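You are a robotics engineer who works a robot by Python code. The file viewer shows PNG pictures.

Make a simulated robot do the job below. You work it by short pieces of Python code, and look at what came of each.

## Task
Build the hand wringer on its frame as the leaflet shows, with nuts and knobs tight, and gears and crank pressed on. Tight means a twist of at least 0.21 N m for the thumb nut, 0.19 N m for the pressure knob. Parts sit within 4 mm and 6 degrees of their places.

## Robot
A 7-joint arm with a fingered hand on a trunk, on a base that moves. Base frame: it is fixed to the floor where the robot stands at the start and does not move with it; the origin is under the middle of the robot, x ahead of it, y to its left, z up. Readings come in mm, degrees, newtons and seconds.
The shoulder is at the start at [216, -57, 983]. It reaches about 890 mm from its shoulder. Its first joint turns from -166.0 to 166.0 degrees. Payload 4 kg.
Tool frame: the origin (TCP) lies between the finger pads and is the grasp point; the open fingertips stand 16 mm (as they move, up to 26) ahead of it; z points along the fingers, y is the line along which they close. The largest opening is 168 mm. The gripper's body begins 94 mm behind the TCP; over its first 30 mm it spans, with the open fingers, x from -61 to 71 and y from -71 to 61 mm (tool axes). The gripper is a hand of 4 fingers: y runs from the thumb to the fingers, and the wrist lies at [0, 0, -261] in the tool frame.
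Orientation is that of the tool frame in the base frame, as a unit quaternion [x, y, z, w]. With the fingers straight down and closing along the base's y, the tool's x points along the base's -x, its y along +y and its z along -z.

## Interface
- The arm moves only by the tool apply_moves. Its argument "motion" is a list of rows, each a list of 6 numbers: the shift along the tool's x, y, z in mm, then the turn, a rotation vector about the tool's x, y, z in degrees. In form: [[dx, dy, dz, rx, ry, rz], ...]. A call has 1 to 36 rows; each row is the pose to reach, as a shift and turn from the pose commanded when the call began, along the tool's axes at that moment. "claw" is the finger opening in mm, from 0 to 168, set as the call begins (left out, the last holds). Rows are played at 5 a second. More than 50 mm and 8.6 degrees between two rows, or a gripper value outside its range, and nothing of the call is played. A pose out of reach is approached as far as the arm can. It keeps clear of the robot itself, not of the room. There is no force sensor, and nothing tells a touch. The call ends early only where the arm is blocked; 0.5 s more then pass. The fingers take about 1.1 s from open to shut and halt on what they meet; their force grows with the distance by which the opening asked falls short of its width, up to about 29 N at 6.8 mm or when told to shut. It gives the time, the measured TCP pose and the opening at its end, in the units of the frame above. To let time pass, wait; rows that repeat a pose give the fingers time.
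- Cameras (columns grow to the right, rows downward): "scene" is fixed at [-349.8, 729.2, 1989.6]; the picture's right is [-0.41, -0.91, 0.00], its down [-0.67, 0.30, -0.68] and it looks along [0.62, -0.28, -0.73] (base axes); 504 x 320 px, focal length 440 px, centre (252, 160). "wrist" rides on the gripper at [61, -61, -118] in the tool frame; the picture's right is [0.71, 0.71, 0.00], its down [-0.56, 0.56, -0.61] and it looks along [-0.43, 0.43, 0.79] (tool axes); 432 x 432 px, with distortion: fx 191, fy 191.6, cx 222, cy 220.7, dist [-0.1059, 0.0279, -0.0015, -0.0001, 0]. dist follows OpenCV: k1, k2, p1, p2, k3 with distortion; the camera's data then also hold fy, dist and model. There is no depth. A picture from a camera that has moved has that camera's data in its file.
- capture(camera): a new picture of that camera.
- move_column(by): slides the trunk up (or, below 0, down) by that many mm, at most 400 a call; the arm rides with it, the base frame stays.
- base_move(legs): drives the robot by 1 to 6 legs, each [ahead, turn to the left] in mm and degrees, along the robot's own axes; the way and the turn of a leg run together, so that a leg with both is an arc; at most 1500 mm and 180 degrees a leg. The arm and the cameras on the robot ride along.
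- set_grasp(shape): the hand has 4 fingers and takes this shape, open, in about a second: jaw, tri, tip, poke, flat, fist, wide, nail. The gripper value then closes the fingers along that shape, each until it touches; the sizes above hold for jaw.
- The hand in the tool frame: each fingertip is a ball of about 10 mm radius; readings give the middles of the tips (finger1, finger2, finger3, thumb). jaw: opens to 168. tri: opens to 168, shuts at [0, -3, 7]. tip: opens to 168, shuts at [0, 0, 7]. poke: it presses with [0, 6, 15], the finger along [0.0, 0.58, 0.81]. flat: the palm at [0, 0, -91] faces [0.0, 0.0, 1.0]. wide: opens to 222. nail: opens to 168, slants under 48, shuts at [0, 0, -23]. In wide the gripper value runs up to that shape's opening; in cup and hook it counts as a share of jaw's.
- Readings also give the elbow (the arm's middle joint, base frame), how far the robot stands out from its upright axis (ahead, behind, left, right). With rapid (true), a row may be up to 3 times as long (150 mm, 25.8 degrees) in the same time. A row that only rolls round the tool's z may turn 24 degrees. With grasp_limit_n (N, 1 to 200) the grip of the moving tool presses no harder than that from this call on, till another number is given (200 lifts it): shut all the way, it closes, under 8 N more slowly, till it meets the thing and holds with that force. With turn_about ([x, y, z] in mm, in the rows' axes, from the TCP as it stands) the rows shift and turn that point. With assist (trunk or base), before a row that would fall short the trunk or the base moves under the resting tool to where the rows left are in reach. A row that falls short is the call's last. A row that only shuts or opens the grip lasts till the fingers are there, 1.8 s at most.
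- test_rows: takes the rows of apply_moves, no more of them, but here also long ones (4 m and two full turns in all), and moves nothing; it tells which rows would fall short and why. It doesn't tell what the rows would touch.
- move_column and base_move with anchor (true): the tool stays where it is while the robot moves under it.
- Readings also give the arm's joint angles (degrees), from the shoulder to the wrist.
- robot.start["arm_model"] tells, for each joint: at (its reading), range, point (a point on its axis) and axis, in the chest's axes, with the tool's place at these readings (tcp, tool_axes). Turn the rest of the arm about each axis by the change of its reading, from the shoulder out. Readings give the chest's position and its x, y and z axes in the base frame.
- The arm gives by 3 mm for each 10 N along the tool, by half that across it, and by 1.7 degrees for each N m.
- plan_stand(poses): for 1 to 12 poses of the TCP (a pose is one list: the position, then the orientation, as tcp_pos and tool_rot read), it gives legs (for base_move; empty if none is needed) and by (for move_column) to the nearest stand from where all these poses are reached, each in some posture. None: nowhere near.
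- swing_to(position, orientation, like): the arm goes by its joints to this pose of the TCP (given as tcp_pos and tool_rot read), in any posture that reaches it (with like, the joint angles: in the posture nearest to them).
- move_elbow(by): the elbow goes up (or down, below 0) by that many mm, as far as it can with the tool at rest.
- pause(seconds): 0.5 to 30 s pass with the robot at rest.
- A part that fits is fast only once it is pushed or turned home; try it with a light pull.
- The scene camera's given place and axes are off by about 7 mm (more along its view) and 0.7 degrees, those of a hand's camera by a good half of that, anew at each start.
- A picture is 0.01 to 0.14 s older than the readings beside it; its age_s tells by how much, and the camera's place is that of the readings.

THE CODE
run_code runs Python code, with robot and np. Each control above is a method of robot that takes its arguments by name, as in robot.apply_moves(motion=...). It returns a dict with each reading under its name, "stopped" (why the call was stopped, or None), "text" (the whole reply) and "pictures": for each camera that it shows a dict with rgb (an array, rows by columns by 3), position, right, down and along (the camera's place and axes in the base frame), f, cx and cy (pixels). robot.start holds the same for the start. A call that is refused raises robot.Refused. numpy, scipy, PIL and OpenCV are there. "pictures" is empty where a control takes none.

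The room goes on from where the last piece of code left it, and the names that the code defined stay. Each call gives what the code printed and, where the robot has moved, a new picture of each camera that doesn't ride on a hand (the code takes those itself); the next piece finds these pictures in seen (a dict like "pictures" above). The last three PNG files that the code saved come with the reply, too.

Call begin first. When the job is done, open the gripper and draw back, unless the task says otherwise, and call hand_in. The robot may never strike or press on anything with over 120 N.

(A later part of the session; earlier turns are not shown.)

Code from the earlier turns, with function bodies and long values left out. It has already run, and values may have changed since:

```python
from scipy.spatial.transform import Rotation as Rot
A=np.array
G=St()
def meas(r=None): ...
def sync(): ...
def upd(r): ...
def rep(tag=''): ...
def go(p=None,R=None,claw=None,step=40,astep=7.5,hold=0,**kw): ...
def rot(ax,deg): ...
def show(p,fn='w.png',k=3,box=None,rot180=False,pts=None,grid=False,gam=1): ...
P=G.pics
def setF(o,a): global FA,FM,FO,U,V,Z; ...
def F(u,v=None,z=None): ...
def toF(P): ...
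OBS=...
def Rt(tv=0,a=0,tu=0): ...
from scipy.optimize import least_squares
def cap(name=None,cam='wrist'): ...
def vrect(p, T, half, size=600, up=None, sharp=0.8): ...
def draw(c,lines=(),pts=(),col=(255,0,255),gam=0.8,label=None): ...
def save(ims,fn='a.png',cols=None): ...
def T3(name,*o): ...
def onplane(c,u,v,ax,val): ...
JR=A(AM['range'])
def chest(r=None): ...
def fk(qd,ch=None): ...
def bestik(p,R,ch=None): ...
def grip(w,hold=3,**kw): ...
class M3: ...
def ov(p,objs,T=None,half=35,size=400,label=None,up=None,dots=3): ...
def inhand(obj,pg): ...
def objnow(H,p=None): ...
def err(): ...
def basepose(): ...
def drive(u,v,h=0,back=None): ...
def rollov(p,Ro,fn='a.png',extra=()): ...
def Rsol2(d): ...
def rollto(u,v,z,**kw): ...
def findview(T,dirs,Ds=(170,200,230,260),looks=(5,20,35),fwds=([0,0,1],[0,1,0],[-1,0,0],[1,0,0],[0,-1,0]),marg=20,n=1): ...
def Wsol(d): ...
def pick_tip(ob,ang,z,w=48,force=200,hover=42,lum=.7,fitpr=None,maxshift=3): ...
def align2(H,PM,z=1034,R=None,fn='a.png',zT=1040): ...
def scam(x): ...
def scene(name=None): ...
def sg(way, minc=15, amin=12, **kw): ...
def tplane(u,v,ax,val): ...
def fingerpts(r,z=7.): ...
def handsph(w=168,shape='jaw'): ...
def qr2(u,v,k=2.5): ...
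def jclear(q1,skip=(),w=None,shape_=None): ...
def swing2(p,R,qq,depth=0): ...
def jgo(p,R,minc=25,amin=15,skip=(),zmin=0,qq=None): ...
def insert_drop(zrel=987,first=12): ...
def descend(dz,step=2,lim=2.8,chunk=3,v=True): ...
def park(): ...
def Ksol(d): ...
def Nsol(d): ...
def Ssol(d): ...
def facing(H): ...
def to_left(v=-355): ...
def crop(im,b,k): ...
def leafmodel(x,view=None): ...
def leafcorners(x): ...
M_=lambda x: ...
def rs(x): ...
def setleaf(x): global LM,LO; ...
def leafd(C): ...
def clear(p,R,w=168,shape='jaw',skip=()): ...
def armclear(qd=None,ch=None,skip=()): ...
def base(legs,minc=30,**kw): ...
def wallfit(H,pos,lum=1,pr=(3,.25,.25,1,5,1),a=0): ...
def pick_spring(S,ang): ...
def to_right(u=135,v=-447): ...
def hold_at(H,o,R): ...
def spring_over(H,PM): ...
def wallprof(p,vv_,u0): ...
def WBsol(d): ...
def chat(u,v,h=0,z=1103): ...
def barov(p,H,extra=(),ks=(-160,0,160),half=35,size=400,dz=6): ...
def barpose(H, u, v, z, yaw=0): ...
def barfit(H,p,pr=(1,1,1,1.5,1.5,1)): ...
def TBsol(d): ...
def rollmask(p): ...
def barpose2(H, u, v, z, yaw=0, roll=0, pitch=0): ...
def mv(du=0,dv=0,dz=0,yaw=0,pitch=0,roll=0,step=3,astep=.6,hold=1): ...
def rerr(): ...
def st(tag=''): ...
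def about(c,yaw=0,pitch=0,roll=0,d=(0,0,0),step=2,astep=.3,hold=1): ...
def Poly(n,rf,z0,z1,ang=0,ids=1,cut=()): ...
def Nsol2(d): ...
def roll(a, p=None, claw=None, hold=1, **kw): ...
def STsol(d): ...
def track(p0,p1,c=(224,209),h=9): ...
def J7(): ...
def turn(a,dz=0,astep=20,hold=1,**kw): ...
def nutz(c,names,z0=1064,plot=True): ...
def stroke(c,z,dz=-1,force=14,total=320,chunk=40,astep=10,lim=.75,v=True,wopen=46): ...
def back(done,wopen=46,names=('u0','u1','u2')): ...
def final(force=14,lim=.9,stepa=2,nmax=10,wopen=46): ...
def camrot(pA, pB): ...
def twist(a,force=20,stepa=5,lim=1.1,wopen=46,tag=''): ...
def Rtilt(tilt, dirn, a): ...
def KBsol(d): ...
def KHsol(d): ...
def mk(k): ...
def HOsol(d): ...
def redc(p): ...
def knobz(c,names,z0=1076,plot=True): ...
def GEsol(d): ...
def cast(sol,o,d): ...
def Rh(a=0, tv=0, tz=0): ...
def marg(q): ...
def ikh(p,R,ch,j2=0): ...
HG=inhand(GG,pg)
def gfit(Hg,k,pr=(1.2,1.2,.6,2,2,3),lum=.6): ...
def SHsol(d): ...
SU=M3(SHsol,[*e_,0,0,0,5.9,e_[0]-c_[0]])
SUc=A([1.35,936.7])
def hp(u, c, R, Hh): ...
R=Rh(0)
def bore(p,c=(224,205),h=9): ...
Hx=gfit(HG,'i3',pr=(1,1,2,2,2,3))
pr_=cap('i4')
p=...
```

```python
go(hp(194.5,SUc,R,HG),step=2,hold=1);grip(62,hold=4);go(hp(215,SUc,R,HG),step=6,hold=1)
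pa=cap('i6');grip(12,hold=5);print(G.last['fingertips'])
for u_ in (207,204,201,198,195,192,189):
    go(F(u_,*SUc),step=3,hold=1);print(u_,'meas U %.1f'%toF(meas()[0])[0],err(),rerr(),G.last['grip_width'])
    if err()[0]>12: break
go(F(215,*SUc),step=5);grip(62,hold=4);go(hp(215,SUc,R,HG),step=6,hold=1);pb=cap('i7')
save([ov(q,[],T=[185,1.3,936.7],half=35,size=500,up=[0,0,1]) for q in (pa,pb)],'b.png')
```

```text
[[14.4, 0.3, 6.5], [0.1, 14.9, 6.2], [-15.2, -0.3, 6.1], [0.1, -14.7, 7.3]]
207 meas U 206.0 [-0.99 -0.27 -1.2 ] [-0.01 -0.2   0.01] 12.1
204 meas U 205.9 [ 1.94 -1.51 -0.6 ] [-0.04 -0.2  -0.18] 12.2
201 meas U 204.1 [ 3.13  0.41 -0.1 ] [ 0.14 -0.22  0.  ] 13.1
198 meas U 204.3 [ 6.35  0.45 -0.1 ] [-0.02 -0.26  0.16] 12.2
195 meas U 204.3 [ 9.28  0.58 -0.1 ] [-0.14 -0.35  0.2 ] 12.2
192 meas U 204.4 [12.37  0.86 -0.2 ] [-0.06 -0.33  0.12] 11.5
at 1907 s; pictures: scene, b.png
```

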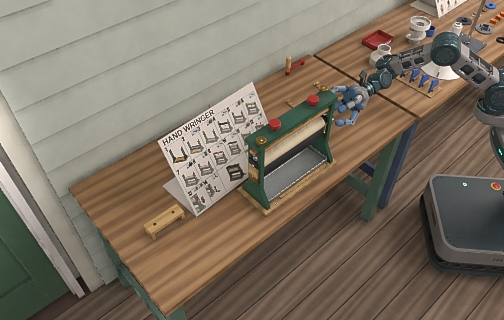

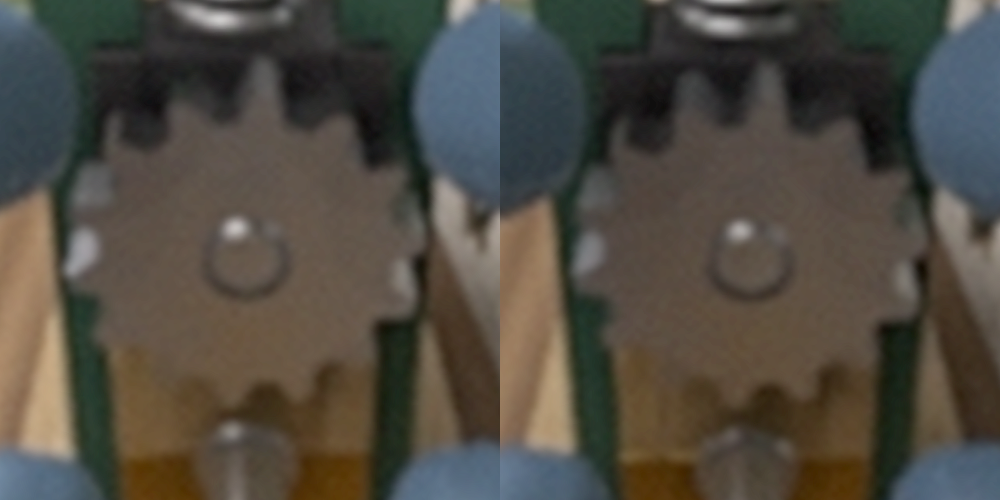

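```python
OBS['gearU']=([174,-25,911],[189,27,962])
go(F(260,1,900),step=12,hold=2);cap('j1');turn(-90,astep=15,hold=2);cap('j2');turn(90,astep=15)
save([draw(vrect(P[k],[195,0,905],45,550,up=(FM.T@-P[k]['down']).tolist())) for k in ('j1','j2')],'b.png')
for st_ in ((270,-450,0),(400,-450,15),(480,-450,25),(520,-430,30)):
    ch=chat(*st_);o=[]
    for z in (759,860,1000):
        q,e=bestik(F(133,198,z),Rt(0,st_[2]),ch);o.append((q.round().astype(int).tolist(),round(e),armclear(q,ch)))
    print(st_,o)
for a in range(-45,50,15): print(a,[clear(F(133,198,z),Rt(0,a),66,'jaw',skip=('table',)) for z in (759,800,860,930,1000)])
```

```text
(270, -450, 0) [([-8, -7, 55, 87, 0, 38, -30], 0, (35, 'nutR')), ([-13, 0, 40, 90, 0, 49, -32], 0, (89, 'nutR')), ([-8, -7, 28, 80, 0, 72, -30], 0, (137, 'topbar'))]
(400, -450, 15) [([-3, -6, 62, 73, 0, 45, -35], 0, (20, 'nutR')), ([-8, 0, 48, 76, 0, 56, -37], 0, (79, 'nutR')), ([-8, 0, 37, 65, 0, 77, -37], 0, (162, 'nutR'))]
(480, -450, 25) [([-3, 0, 69, 57, 0, 53, -42], 0, (5, 'nutR')), ([-3, 0, 56, 61, 0, 63, -42], 0, (67, 'nutR')), ([-3, 0, 49, 46, 0, 85, -42], 0, (143, 'nutR'))]
(520, -430, 30) [([-2, 0, 70, 56, 0, 54, -43], 0, (9, 'nutR')), ([-2, 0, 57, 60, 0, 64, -43], 0, (68, 'nutR')), ([-2, 0, 50, 44, 0, 86, -43], 0, (143, 'nutR'))]
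-45 [(12.5, 'leaf'), (4.1, 'leaf'), (-7.5, 'leaf'), (19.7, 'leaf'), (47.7, 'leaf')]
-30 [(9.4, 'leaf'), (-5.0, 'leaf'), (5.4, 'leaf'), (27.9, 'leaf'), (54.0, 'leaf')]
-15 [(3.2, 'leaf'), (-0.9, 'leaf'), (18.0, 'leaf'), (30.0, 'leaf'), (43.5, 'leaf')]
0 [(8.6, 'leaf'), (14.2, 'leaf'), (24.2, 'leaf'), (14.6, 'leaf'), (36.0, 'leaf')]
15 [(20.3, 'leaf'), (17.7, 'leaf'), (10.4, 'leaf'), (5.1, 'leaf'), (35.2, 'leaf')]
30 [(15.0, 'leaf'), (13.8, 'leaf'), (-2.8, 'leaf'), (10.8, 'leaf'), (39.4, 'leaf')]
45 [(12.5, 'leaf'), (4.1, 'leaf'), (-7.5, 'leaf'), (19.7, 'leaf'), (47.7, 'leaf')]
at 1912 s; pictures: scene, b.png
```

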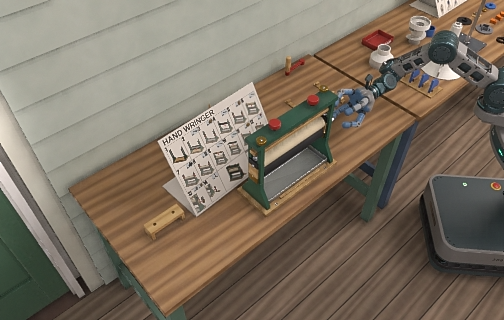

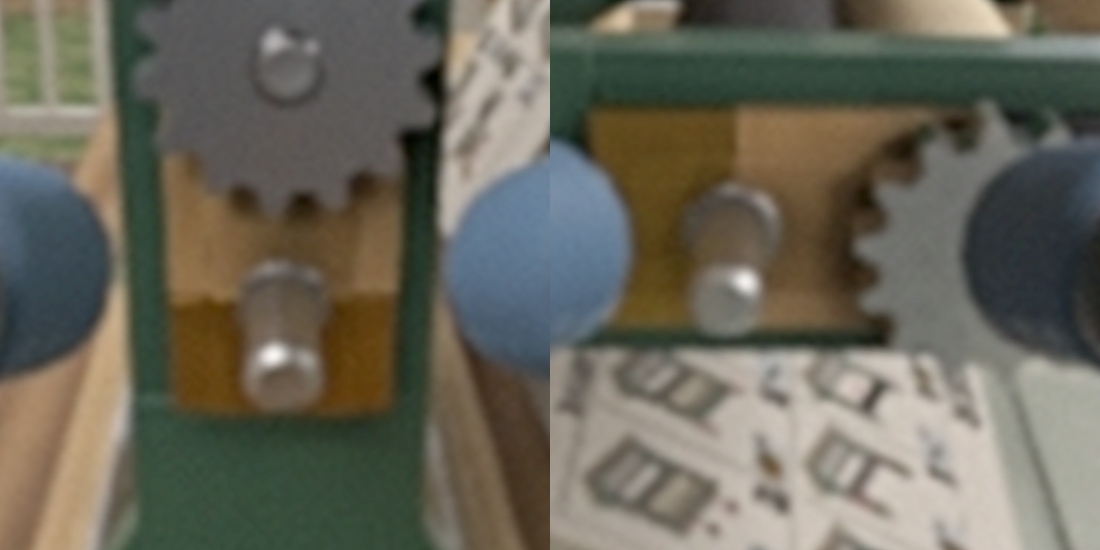

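```python
def ikj(p,R,ch,j2):
    d=ch[1].T@(p-ch[0])-[60,0,0];az=-np.degrees(np.arctan2(d[1],d[0]));q0=A([az-j2*.7,j2,45,90,0,40,-30],float)
    def res(x):
        a,b,_,_=fk(x,ch);return np.concatenate([a-p,np.degrees(Rot.from_matrix(b@R.T).as_rotvec())*4,[(x[1]-j2)*.02]])
    so=least_squares(res,q0,bounds=(JR[:,0]+2,JR[:,1]-2),max_nfev=80);return so.x,np.linalg.norm(so.fun[:6])
for st_ in ((268,-335,0),(268,-380,0),(200,-335,0),(400,-400,10),(560,-410,20),(620,-405,30)):
    ch=chat(*st_)
    print(st_,[(j2,round(ikj(F(133,198,758),Rt(0,15),ch,j2)[1]),armclear(ikj(F(133,198,758),Rt(0,15),ch,j2)[0],ch)) for j2 in (-40,-20,0,20)])
```

```text
(268, -335, 0) [(-40, 0, (43, 'leaf')), (-20, 0, (43, 'gearU')), (0, 0, (26, 'topbar')), (20, 0, (31, 'topbar'))]
(268, -380, 0) [(-40, 0, (43, 'leaf')), (-20, 0, (43, 'leaf')), (0, 0, (43, 'leaf')), (20, 0, (43, 'leaf'))]
(200, -335, 0) [(-40, 0, (43, 'leaf')), (-20, 0, (18, 'topbar')), (0, 0, (11, 'topbar')), (20, 0, (20, 'topbar'))]
(400, -400, 10) [(-40, 0, (39, 'nutR')), (-20, 0, (43, 'leaf')), (0, 0, (43, 'leaf')), (20, 0, (37, 'nutR'))]
(560, -410, 20) [(-40, 0, (29, 'nutR')), (-20, 0, (22, 'nutR')), (0, 0, (14, 'nutR')), (20, 0, (0, 'nutR'))]
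(620, -405, 30) [(-40, 2, (15, 'nutR')), (-20, 2, (15, 'nutR')), (0, 2, (15, 'nutR')), (20, 2, (15, 'nutR'))]
at 1912 s; pictures: none, as the robot has not moved
```

```python
go(F(290,0,935),step=15)
q,e=ikh(F(380,-60,1040),Rh(0,0,-45),chest());print(jgo(F(380,-60,1040),Rh(0,0,-45),qq=q,minc=25))
def trunk(z):
    upd(robot.move_column(by=float(z-toF(G.last['chest position'])[2])));sync();print('chest',toF(G.last['chest position']),G.last['trunk travel left (down, up)'])
trunk(1100)
print(park())
drive(265,-475,0);(u0,v0),h0=basepose()
if abs(h0)>1.2: base([[0,-h0]])
(u0,v0),h0=basepose();assert u0<285
base([[-392-v0,0]]);print(basepose())
```

```text
jgo [ 380.  -60. 1040.] J [ 18.1  -0.4   9.8  84.9 -60.6  42.9 129.4] err [ 0.5  -0.15  0.3 ] (64.4, 'rollerD') (134, 'pegs') None
True
chest [ 876.38 -524.08 1102.1 ] [-585.0, 5.0]
jgo [ 614.73 -237.93 1190.  ] J [  1.6  -1.8 -42.6 113.6   0.1  97.1 -45. ] err [ 0.06 -0.36  0.3 ] (216.9, 'nutR') (179, 'nstand') None
True
[[0.0, 42.5], [617.8, 0.0], [0.0, -85.5]]
base (array([ 258.63, -491.83]), 1.3399999999999999) None clock: 1930.3
base (array([ 261.43, -492.91]), -0.26000000000000156) None clock: 1930.9
base (array([ 260.5 , -388.75]), -0.360000000000003) None clock: 1932.1
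(array([ 260.5 , -388.75]), -0.360000000000003)
at 1932 s; pictures: scene
```

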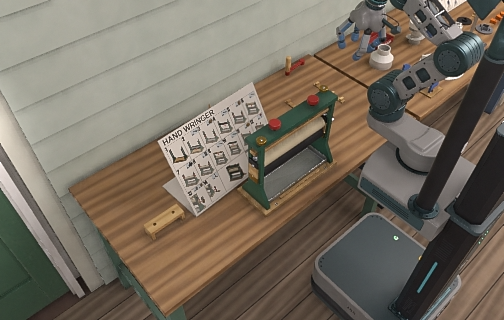

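```python
grip(168,hold=4)
print(jgo(F(250,170,1020),Rt(0,10),minc=25));p=cap('m0');show(p,'a.png',k=2.2)
cs=[toF(LO+LM@A(x)) for x in ([0,0,0],[430,0,0],[430,304,0],[0,304,0])]
L=[np.linspace(cs[i],cs[(i+1)%4],20) for i in range(4)]
save([draw(vrect(p,[90,180,830],150,700,up=[0,1,0]),lines=L)],'b.png')
```

```text
jgo [ 250.  170. 1020.] J [  9.  -15.2   5.2 107.5   0.4  67.4 -49.4] err [-0.16 -0.55  0.7 ] (27.0, 'nutR') (89, 'gearU') None
True
at 1936 s; pictures: scene, a.png, b.png
```

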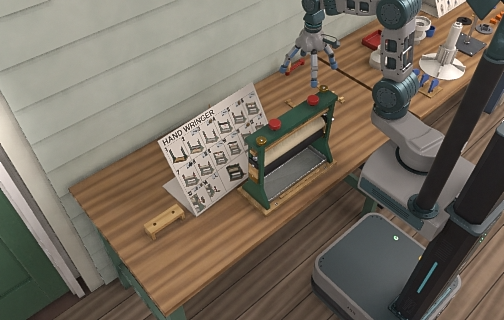

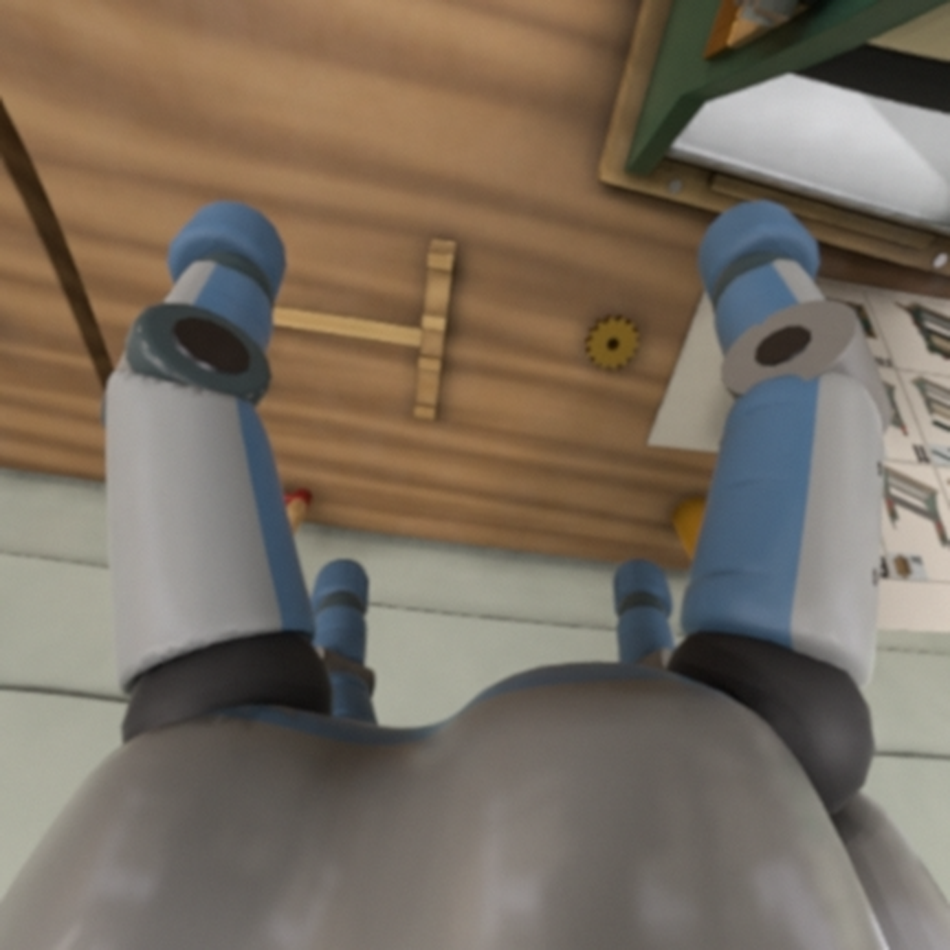

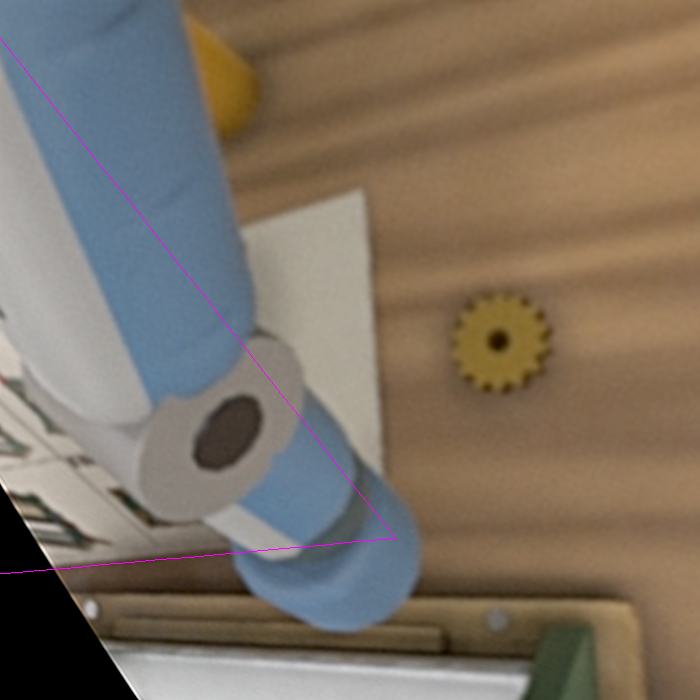

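```python
GB=M3(GEsol,[133,198,752.6,0,0,0,24.72,20.96,6.12,10.3,4.1])
best=[]
for a0 in (0,6.4,12.9,19.3):
    g_=M3(GEsol,GB.x.copy());g_.x[:2]=onplane(P['m0'],612/2.2,344/2.2,2,752.6)[:2];g_.x[5]=a0;g_.fit([P['m0']],[2,2,0,0,0,4,0,0,0,0,0],lum=.6,iters=(0,),ss=2,verbose=False);best.append((g_.res[0],g_.x[:6].round(1).tolist()))
print(best);GB.x[:6]=min(best)[1]
u,v=GB.x[:2]
grip(62,hold=5)
R=Rt(0,12)
print(sg([(F(215,200,900),R),(F(190,v,800),R),(F(u,v,792),R)],minc=12,amin=18,step=20,hold=1));go(hold=1);rep();print(armclear())
p=cap('m1');GB.fit([mk('m1')],[2,2,0,0,0,4,0,0,0,0,0],lum=.6,iters=(1,0),ss=2);print('rel',GB.x[:2]-toF(p['est'][0])[:2])
show(p,'a.png',k=2);save([ov(p,[GB],T=GB.x[:3],half=40,size=500)],'b.png')
```

```text
[(np.float64(4.093424619654161), [129.4, 196.8, 752.6, 0.0, 0.0, 4.2]), (np.float64(3.600120201246582), [129.4, 196.7, 752.6, 0.0, 0.0, 9.9]), (np.float64(3.4574569073238375), [129.4, 196.7, 752.6, 0.0, 0.0, 10.1]), (np.float64(4.040039224511292), [129.2, 196.9, 752.6, 0.0, 0.0, 15.5])]
True
 t=1944.4 tcp [762.6 119.  793.1] err [ 0.22 -1.4   1.1 ] rerr [ 0.03  0.23 -0.24] w 60.6 stop None J [ -1.6 -17.3  40.5 107.4  -0.2  32.2 -37.9]
(55, 'leaf')
x [128.79, 197.51, 752.6, 0.0, 0.0, 10.04, 24.72, 20.96, 6.12, 10.3, 4.1] sd [0.07, 0.07, 0.23] res [3.5]
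rel [-1.32  0.92]
at 1944 s; pictures: scene, a.png, b.png
```

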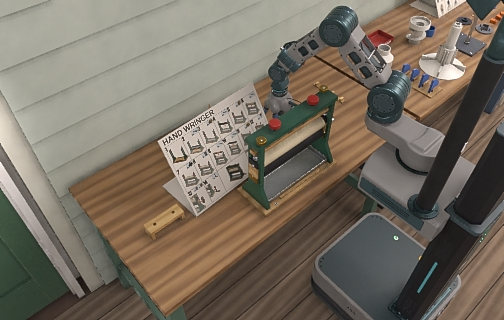

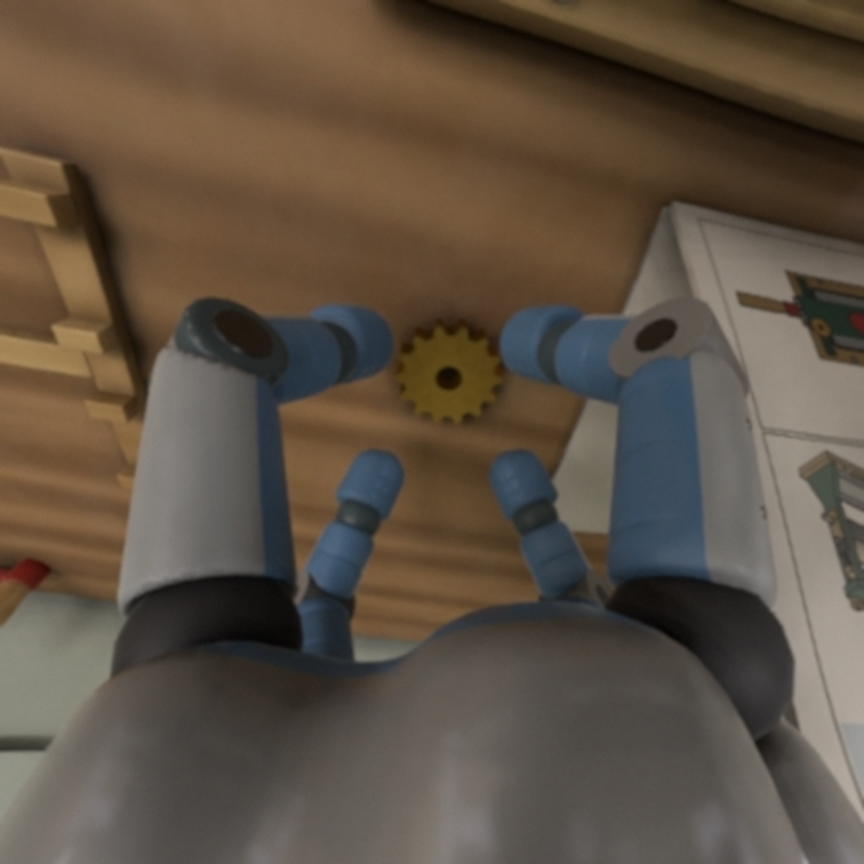

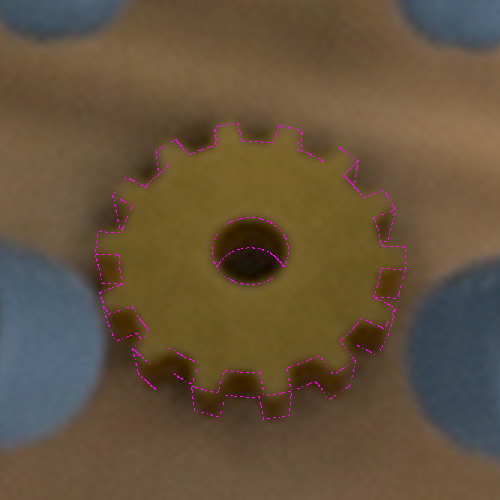

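```python
u,v=128.6,197.2;R=Rt(0,13)
print([clear(F(u,v,z),R,60,'jaw',skip=('table',)) for z in (758,770,790)])
go(F(u,v,772),R,step=7,hold=1);go(F(u,v,761),step=4,hold=2);p=cap('m2')
GB.fit([mk('m2')],[2,2,0,0,0,2,0,0,0,0,0],lum=.6,iters=(1,0),ss=2);d=GB.x[:2]-toF(p['est'][0])[:2];print('rel',d);assert np.linalg.norm(d)<2.5
go(F(u+d[0]*.6,v+d[1]*.6,757.8),step=2,claw=56,hold=3);st()
grip(0,hold=6,grasp_limit_n=20);st();print(G.last['fingertips']);pg=cap('gg2')
go(G.p+Z*12,step=3,hold=1);go(G.p+Z*20+U*8,step=8,hold=2);st();p=cap('m3')
HB=inhand(GB,pg);print(HB.x[:3]);HB.x[:3]=[0,0,6.2];HB=gfit(HB,'gg2');HB=gfit(HB,'m3')
save([ov(q,[HB],T=toF(HB.pose(q)[0]),half=40,size=550) for q in (pg,p)],'b.png')
print(sg([(F(200,200,810),R),(F(240,200,920),R)],minc=12,amin=18,step=15))
```

```text
[(17.0, 'leaf'), (15.2, 'leaf'), (13.9, 'leaf')]
x [129.81, 197.32, 752.6, 0.0, 0.0, 10.32, 24.72, 20.96, 6.12, 10.3, 4.1] sd [0.05, 0.06, 0.17] res [3.9]
rel [1.06 0.18]
 cmd [129.24 197.31 757.8 ] err [-1.62  1.74  0.5 ] rerr [-0.21  0.1  -0.32] w 55.5
 cmd [129.24 197.31 757.8 ] err [0.4  0.49 0.6 ] rerr [-0.21  0.1  -0.32] w 40.0
[[28.2, 0.2, 6.7], [-0.6, 28.5, 6.4], [-28.2, 0.3, 5.6], [-0.5, -28.1, 5.9]]
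 cmd [137.24 197.31 789.8 ] err [-1.72 -0.81 -0.8 ] rerr [-0.21  0.1  -0.19] w 39.7
[-0.02 -0.44  5.5 ]
gg2 [-0.81  0.83  6.35  0.08  0.21 -0.4 ] [5.1]
m3 [-0.95  1.17  6.84  0.57 -0.66 -0.41] [4.4]
True
at 1956 s; pictures: scene, b.png
```

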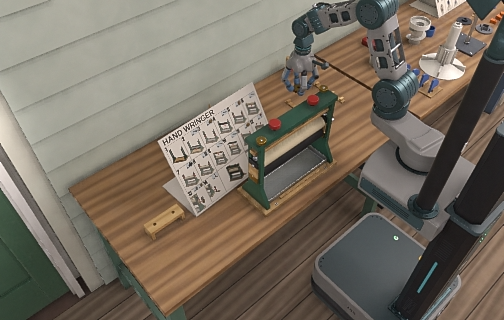

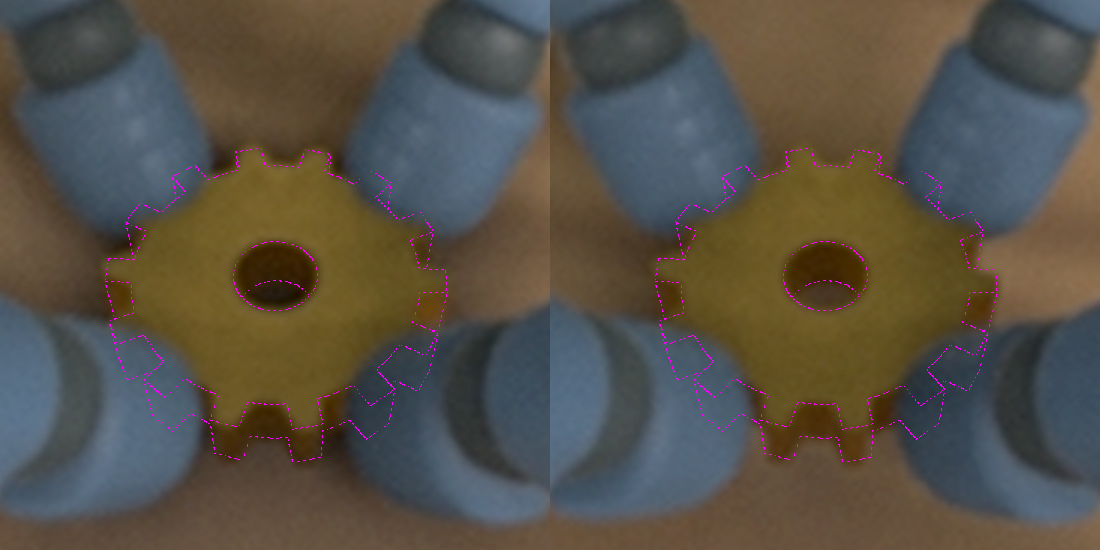

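```python
HB.x[:3]=[-.6,.7,6.2];HB.x[3:5]=0
print(sg([(F(290,170,1050),R),(F(290,120,1150),Rt(8))],minc=20,step=25))
print(park());base([[-100,0]])
drive(895,-505,43);(u0,v0),h0=basepose();print(basepose())
trunk(965)
q,e=ikh(F(330,-20,1000),Rh(0,0,-45),chest());print(q,e)
print(jgo(F(330,-20,1000),Rh(0,0,-45),qq=q,minc=25))
q,e=ikh(F(265,0,875),Rh(0),chest());print(q,e)
print(jgo(F(265,0,875),Rh(0),qq=q,minc=25));go(hold=2);rep()
p=cap('h1');show(p,'a.png',k=2.2);Hx=gfit(HB,'h1')
```

```text
True
jgo [ 262.99    1.03 1190.  ] J [  1.7  -1.7 -42.4 113.7  -0.7  96.7 -44.2] err [ 0.21 -0.23  0.2 ] (119.0, 'nutR') (87, 'topbar') None
True
base (array([ 257.62, -488.69]), -0.360000000000003) None clock: 1962.5
[[0.0, 88.9], [-637.6, 0.0], [0.0, -45.5]]
base (array([ 921.18, -503.23]), 43.739999999999995) None clock: 1972.6
(array([ 921.18, -503.23]), 43.739999999999995)
chest [ 920.07 -504.46  968.2 ] [-450.0, 140.0]
[  9.87   0.    24.23  75.41 -49.18  39.13 124.67] 3.628762938410224e-13
jgo [ 330.  -20. 1000.] J [ 11.2  -1.8  24.2  74.7 -49.1  39.7 125.5] err [-0.79  1.02  0.1 ] (119.7, 'rollerC') (139, 'pegs') None
True
[ 13.45   0.    63.3   83.4  -72.22 -24.94  82.26] 1.2820608589907771e-11
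jgo [265.  -0. 875.] J [ 15.1  -2.4  63.4  83.  -71.6 -25.4  83. ] err [-0.31  0.86 -0.2 ] (27.2, 'rollerD') (78, 'table') None
True
 t=1983.9 tcp [615.1 -66.8 874.7] err [ 0.32  0.65 -0.3 ] rerr [-0.14  0.14  0.04] w 39.4 stop None J [ 15.1  -2.4  63.3  83.  -71.5 -25.4  83.1]
h1 [-0.49  0.77  5.94  1.16 -0.96  0.03] [5.8]
at 1984 s; pictures: scene, a.png
```

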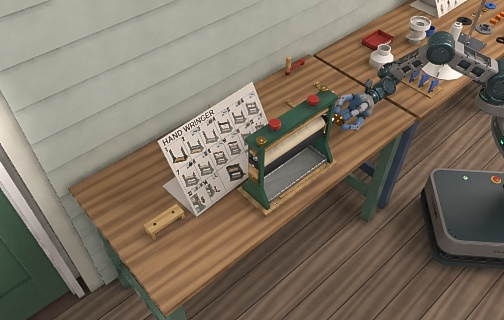

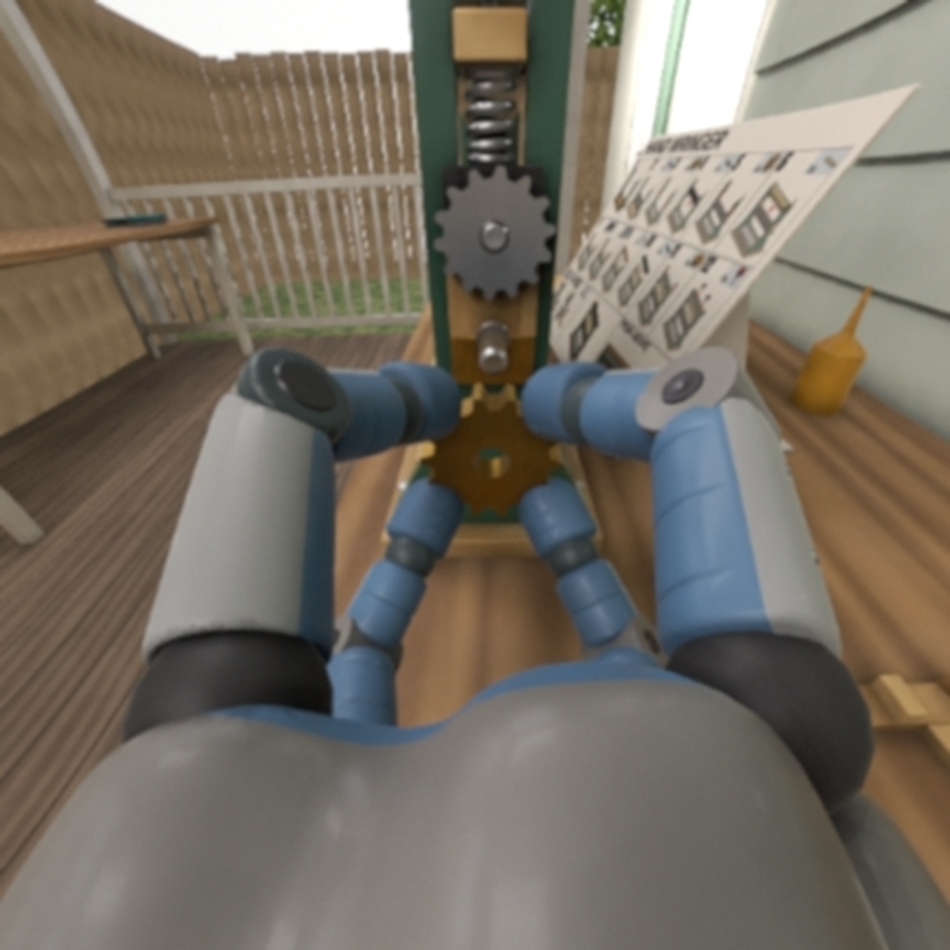

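```python
go(F(268,0,890),step=10);turn(-90,astep=15);go(F(265,20,890),step=10,hold=2);cap('h2');rep()
go(F(268,0,890),step=10);turn(150,astep=15);go(F(265,-14,881),step=10,hold=2);cap('h3');rep()
cs_=[vrect(P[k],[198,0,890],22,400,up=(FM.T@-P[k]['down']).tolist()) for k in ('h1','h2','h3')]
SL2=M3(SHsol,[206,1.3,890.7,0,0,0,5.9,30])
save([ov(P[k],[SL2],T=[198,0,890],half=22,size=400,up=(FM.T@-P[k]['down']).tolist()) for k in ('h1','h2','h3')]+[draw(c) for c in cs_],'b.png',cols=3)
Rg=np.stack([[0,1,0],[0,0,1],[1,0,0]],1).astype(float)
best=[]
for a0 in (0,6.4,12.9,19.3):
    g_=M3(GEsol,[186.5,1.3,936.7,0,0,0,24.72,20.96,6.12,10.3,4.1],rot([1,0,0],a0)@Rg);g_.fit([P['h1']],[.01,1.5,1.5,4,0,0,0,0,0,0,0],lum=.6,iters=(0,),ss=2,verbose=False);best.append((round(g_.res[0],1),g_.x[:3].round(1).tolist(),round(a0+g_.x[3],1)))
print(best);print(gfit(HB,'h2').x[:3],gfit(HB,'h3').x[:3])
```

```text
t=1988.3 tcp [634.2 -61.1 890.8] err [0.33 0.42 0.8 ] rerr [-0.13  0.15  0.12] w 39.7 stop None J [ 22.6 -11.5  63.4  76.4 -67.5 -24.2   0.3]
 t=1993.6 tcp [601.3 -71.3 881. ] err [-0.11  0.31  0.  ] rerr [ 0.18 -0.25  0.04] w 39.6 stop None J [  9.8   4.4  61.   88.1 -73.9 -25.  139.3]
[(np.float64(10.7), [186.5, 1.5, 936.6], np.float64(5.6)), (np.float64(9.8), [186.5, 1.6, 936.6], np.float64(7.1)), (np.float64(10.7), [186.5, 1.7, 936.4], np.float64(8.6)), (np.float64(11.8), [186.5, 1.7, 935.9], np.float64(17.1))]
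h2 [-1.3   0.78  6.59 -0.22 -0.2  -0.23] [8.9]
h3 [-0.36  0.9   6.38 -0.67 -1.43  0.04] [5.4]
[-1.3   0.78  6.59] [-0.36  0.9   6.38]
at 1994 s; pictures: scene, b.png
```

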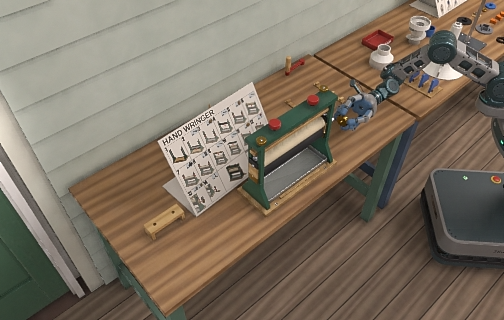

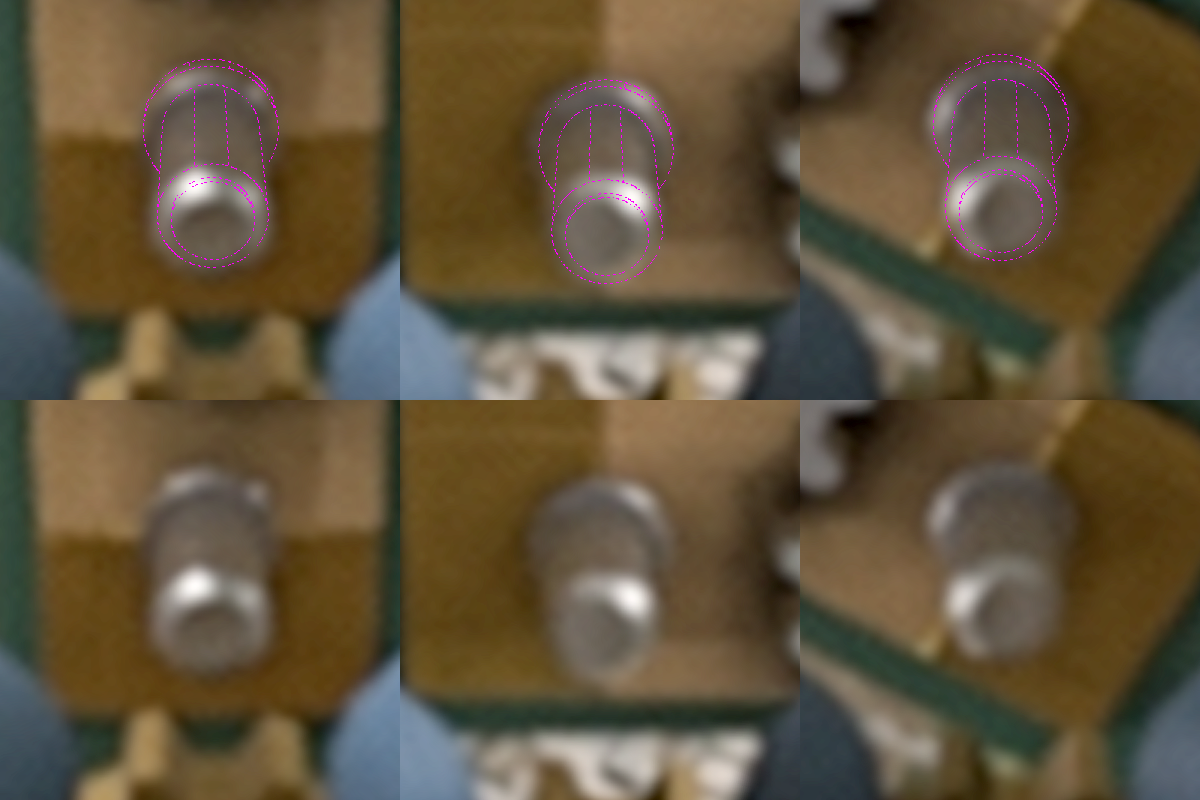

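```python
e_=T3('end',(cs_[0],211,225),(cs_[1],203,233),(cs_[2],204,214))
c_=T3('collar',(cs_[0],209,141),(cs_[1],201,152),(cs_[2],201,132))
SLc2=e_[1:].copy();SL2.x[:3]=e_
HB.x[:5]=[-.6,.8,6.2,0,0]
def phase(R,Hh):
    x=FM.T@Hh.pose((np.zeros(3),R))[1][:,0];return np.degrees(np.arctan2(x[2],x[1]))%(360/14)
aa=min(np.arange(-13,13,.25),key=lambda a:abs(phase(Rh(a),HB)-5.8));print(aa,phase(Rh(aa),HB));R=Rh(aa)
go(F(268,0,890),step=10);turn(-60+aa,astep=15);go(hp(245,SLc2,R,HB),R,step=8);go(hp(228,SLc2,R,HB),step=4,hold=2);st()
p0=cap('i0');ims=[ov(p0,[SL2,HB],T=[212,1.3,895],half=45,size=400,up=[0,0,1])]
for u_ in (225,223.5,222,220.5,219,217,215,212,209,206.5):
    go(hp(u_,SLc2,R,HB),step=2,hold=1);print(u_,err(),rerr(),G.last['grip_width'])
    if err()[0]>2.6: break
p=cap('i1');Hx=gfit(HB,'i1')
ims.append(ov(p,[SL2,HB],T=[200,1.3,895],half=45,size=400,up=[0,0,1]));ims.append(ov(p,[],T=[200,1.3,895],half=45,size=400,up=[0,0,1]))
save(ims,'b.png')
```

```text
end [205.71   1.19 890.2 ] [0.16 0.19 0.09]
collar [177.75   1.09 890.2 ] [0.3  0.14 0.26]
-7.75 5.719847145358706
 cmd [228.     0.92 891.16] err [ 0.97 -1.11  0.44] rerr [-0.28  0.03 -0.02] w 40.0
225 [ 0.41 -0.42  0.44] [-0.28  0.03 -0.02] 39.9
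223.5 [ 0.77  1.29 -0.66] [-0.28  0.03 -0.02] 39.9
222 [-0.02  0.33 -0.06] [-0.28  0.03 -0.02] 39.9
220.5 [-0.01  0.27  0.14] [-0.28  0.03 -0.02] 39.9
219 [ 0.04  0.3  -0.06] [-0.28  0.03 -0.02] 39.9
217 [-0.49  1.92 -0.36] [-0.28  0.03 -0.02] 39.9
215 [-1.19  0.67 -0.06] [-0.28  0.03 -0.02] 39.9
212 [-0.53  0.56 -0.66] [-0.28  0.03 -0.02] 39.8
209 [-0.15  0.53 -0.56] [-0.28  0.03 -0.02] 39.9
206.5 [ 0.59 -0.07  0.04] [-0.15  0.12 -0.05] 39.8
i1 [-1.23  1.05  5.73 -1.01 -0.33 -0.92] [5.3]
at 2010 s; pictures: scene, b.png
```

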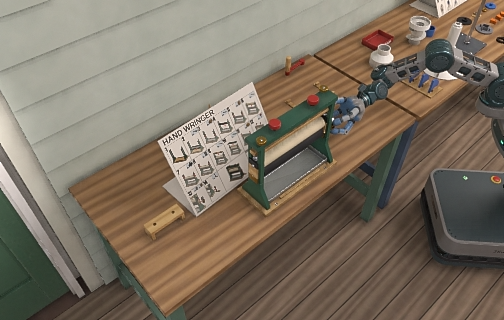

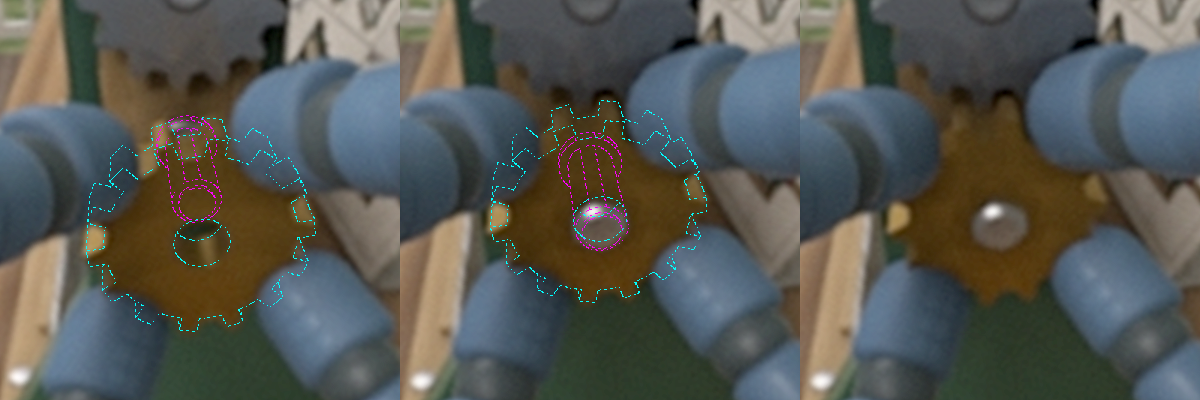

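```python
grip(58,hold=4);go(F(232,*SLc2),step=6,hold=1);pa=cap('i6');grip(18,hold=5);print(G.last['fingertips'])
go(F(221,*SLc2),step=4,hold=1)
for u_ in (218,215,212,210,208,206,204,202,200,197,194,191):
    go(F(u_,*SLc2),step=2,hold=1);print(u_,'meas U %.1f'%toF(meas()[0])[0],err(),rerr(),G.last['grip_width'])
    if err()[0]>11.5: break
p=cap('i8')
go(F(232,*SLc2),step=5);grip(70,hold=4);go(hold=1);pb=cap('i7')
save([ov(q,[],T=[190,1.3,905],half=50,size=400,up=[0,0,1]) for q in (pa,p,pb)],'b.png')
```

```text
[[17.6, 0.2, 4.8], [-0.1, 17.8, 6.2], [-17.9, -0.8, 7.2], [-0.9, -18.4, 6.2]]
218 meas U 217.4 [-0.62  0.75  0.7 ] [-0.2   0.05 -0.09] 18.6
215 meas U 216.0 [ 0.99  0.66 -0.7 ] [-0.2   0.05 -0.09] 18.4
212 meas U 211.8 [-0.2  -0.03  0.5 ] [-0.2   0.05 -0.09] 18.4
210 meas U 210.4 [ 0.38 -0.21 -1.  ] [-0.2   0.05 -0.09] 18.8
208 meas U 209.1 [1.11 0.08 0.6 ] [-0.19  0.12 -0.24] 18.8
206 meas U 207.2 [ 1.19 -0.69 -0.3 ] [-0.2   0.05 -0.09] 18.8
204 meas U 206.9 [ 2.91 -0.6  -0.3 ] [-0.2   0.05 -0.09] 18.9
202 meas U 205.0 [ 2.98  0.94 -0.1 ] [-0.2   0.05 -0.09] 16.7
200 meas U 204.5 [ 4.5   1.09 -0.1 ] [-0.25  0.17  0.06] 18.0
197 meas U 204.0 [7.03 0.92 1.2 ] [-0.33  0.15  0.13] 18.6
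194 meas U 204.2 [10.15  0.99  1.2 ] [-0.28  0.03 -0.02] 18.5
191 meas U 204.0 [12.99  1.14  1.2 ] [-0.45  0.05  0.16] 18.7
at 2028 s; pictures: scene, b.png
```

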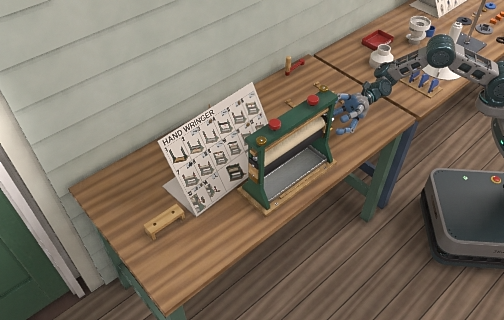

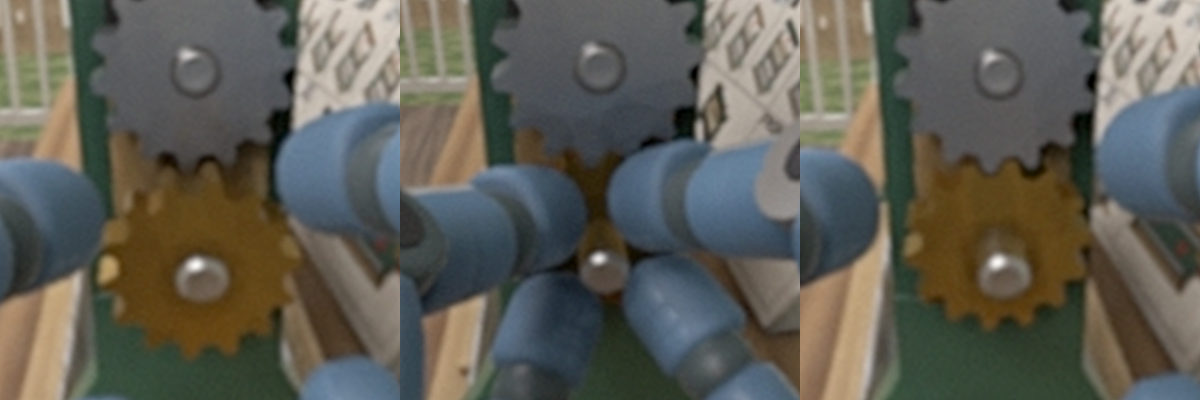

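```python
R=Rh(0);go(F(215,*SLc2),R,step=6,astep=3,claw=56,hold=2);go(F(197,*SLc2),step=4,hold=1);st();go(F(192.3,*SLc2),step=2,hold=1);st()
grip(0,hold=5,grasp_limit_n=20);st();print(G.last['fingertips']);pr_=cap('i4')
for u_ in (194,195.5,197,198.5):
    go(F(u_,*SLc2),step=2,hold=1);p=cap('i5');print(u_,'meas U %.1f'%toF(meas()[0])[0],err(),rerr(),G.last['grip_width'])
    if err()[0]<-3.2: break
save([ov(pr_,[],T=[188,1.3,895],half=40,size=500,up=[0,0,1]),ov(p,[],T=[188,1.3,895],half=40,size=500,up=[0,0,1])],'b.png')
a1=crop(pr_['rgb'],(184,165,264,245),6);a2=crop(p['rgb'],(184,165,264,245),6);save([a1,a2],'a.png')
```

```text
cmd [197.     1.19 890.2 ] err [-0.    1.22 -0.6 ] rerr [ 0.24 -0.05 -0.02] w 55.1
 cmd [192.3    1.19 890.2 ] err [-0.29  0.67  0.7 ] rerr [ 0.24 -0.05 -0.02] w 55.1
 cmd [192.3    1.19 890.2 ] err [-0.7  -0.98  1.6 ] rerr [ 0.26 -0.13 -0.03] w 40.9
[[27.5, -0.1, 5.4], [0.1, 30.0, 5.8], [-29.6, -0.5, 6.6], [0.9, -27.3, 6.1]]
194 meas U 192.6 [-1.38 -1.08 -0.3 ] [ 0.26 -0.13 -0.03] 40.9
195.5 meas U 192.7 [-2.79 -1.11 -0.3 ] [ 0.26 -0.13 -0.03] 40.9
197 meas U 192.7 [-4.26 -1.02  0.7 ] [ 0.26 -0.13 -0.03] 40.9
at 2036 s; pictures: scene, b.png, a.png
```

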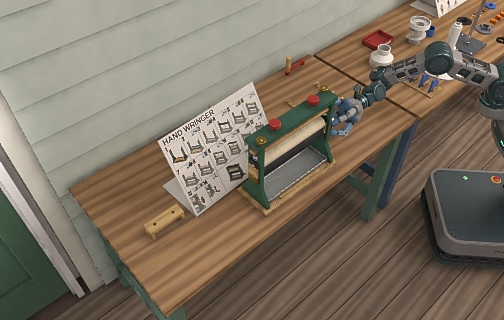

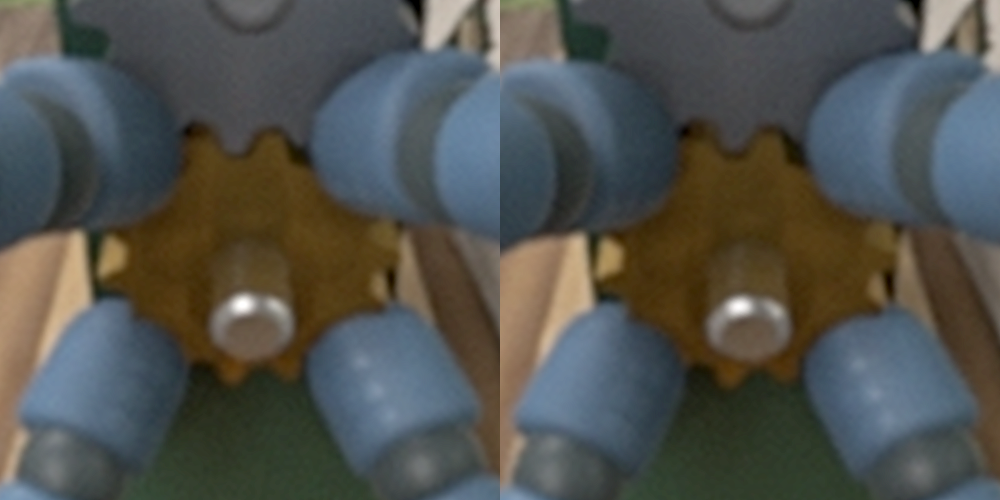

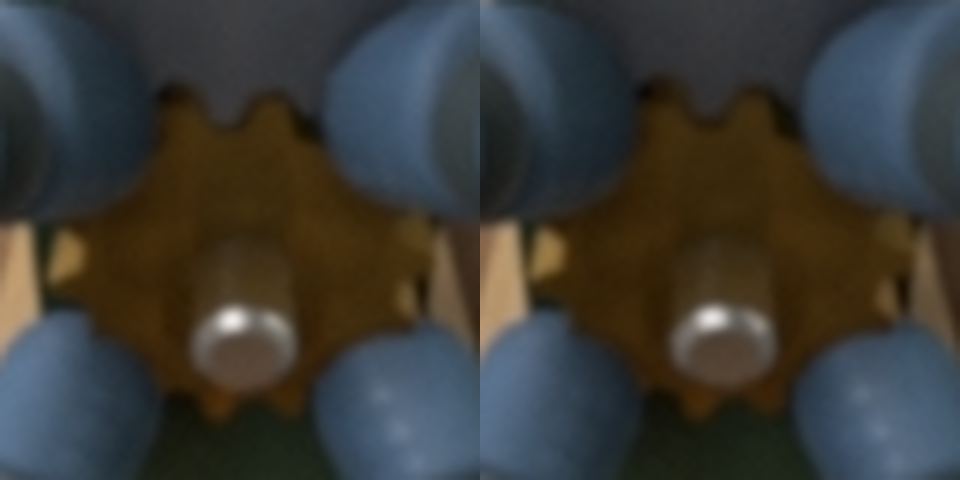

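```python
go(F(192.6,*SLc2),step=2,hold=1);grip(56,hold=4);go(F(215,*SLc2),step=5);go(F(290,0,935),step=15)
OBS['gearL']=([174,-25,865],[189,27,916])
q,e=ikh(F(380,-60,1040),Rh(0,0,-45),chest());print(jgo(F(380,-60,1040),Rh(0,0,-45),qq=q,minc=25))
trunk(1100)
print(park())
drive(268,-475,0);(u0,v0),h0=basepose()
if abs(h0)>1.2: base([[0,-h0]])
(u0,v0),h0=basepose();print(u0)
if u0>276: raise RuntimeError('too far right')
base([[-338-v0,0]]);print(basepose())
grip(168,hold=5)
OBS['crank']=([410,410,740],[560,470,840])
print(jgo(F(470,290,930),Rt(25),minc=25));p=cap('c0');show(p,'a.png',k=2.2)
save([draw(vrect(p,[480,440,770],95,900,up=[0,0,1]))],'b.png')
```

```text
jgo [ 380.  -60. 1040.] J [ 11.5   1.6   9.8  86.7 -54.   41.4 127.5] err [-0.5   0.68  0.5 ] (63.4, 'rollerD') (128, 'nstand') None
True
chest [ 918.65 -504.64 1100.6 ] [-584.0, 6.0]
jgo [ 651.64 -221.49 1190.  ] J [  0.9  -0.7 -42.4 113.4  -0.8  97.  -44.4] err [ 0.2  -0.04 -0.5 ] (211.9, 'nutR') (154, 'nstand') None
True
[[0.0, 43.8], [653.9, 0.0], [0.0, -87.5]]
base (array([ 273.78, -470.05]), -0.060000000000002274) None clock: 2058.3
273.775337907935
base (array([ 275.77, -335.9 ]), -0.060000000000002274) None clock: 2059.9
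(array([ 275.77, -335.9 ]), -0.060000000000002274)
jgo [470. 290. 930.] J [ 23.9   1.1  15.8 119.2 -11.3  21.9 -63.8] err [0.09 0.56 0.2 ] (89.6, 'nutR') (57, 'rollerC') None
True
at 2064 s; pictures: scene, a.png, b.png
```

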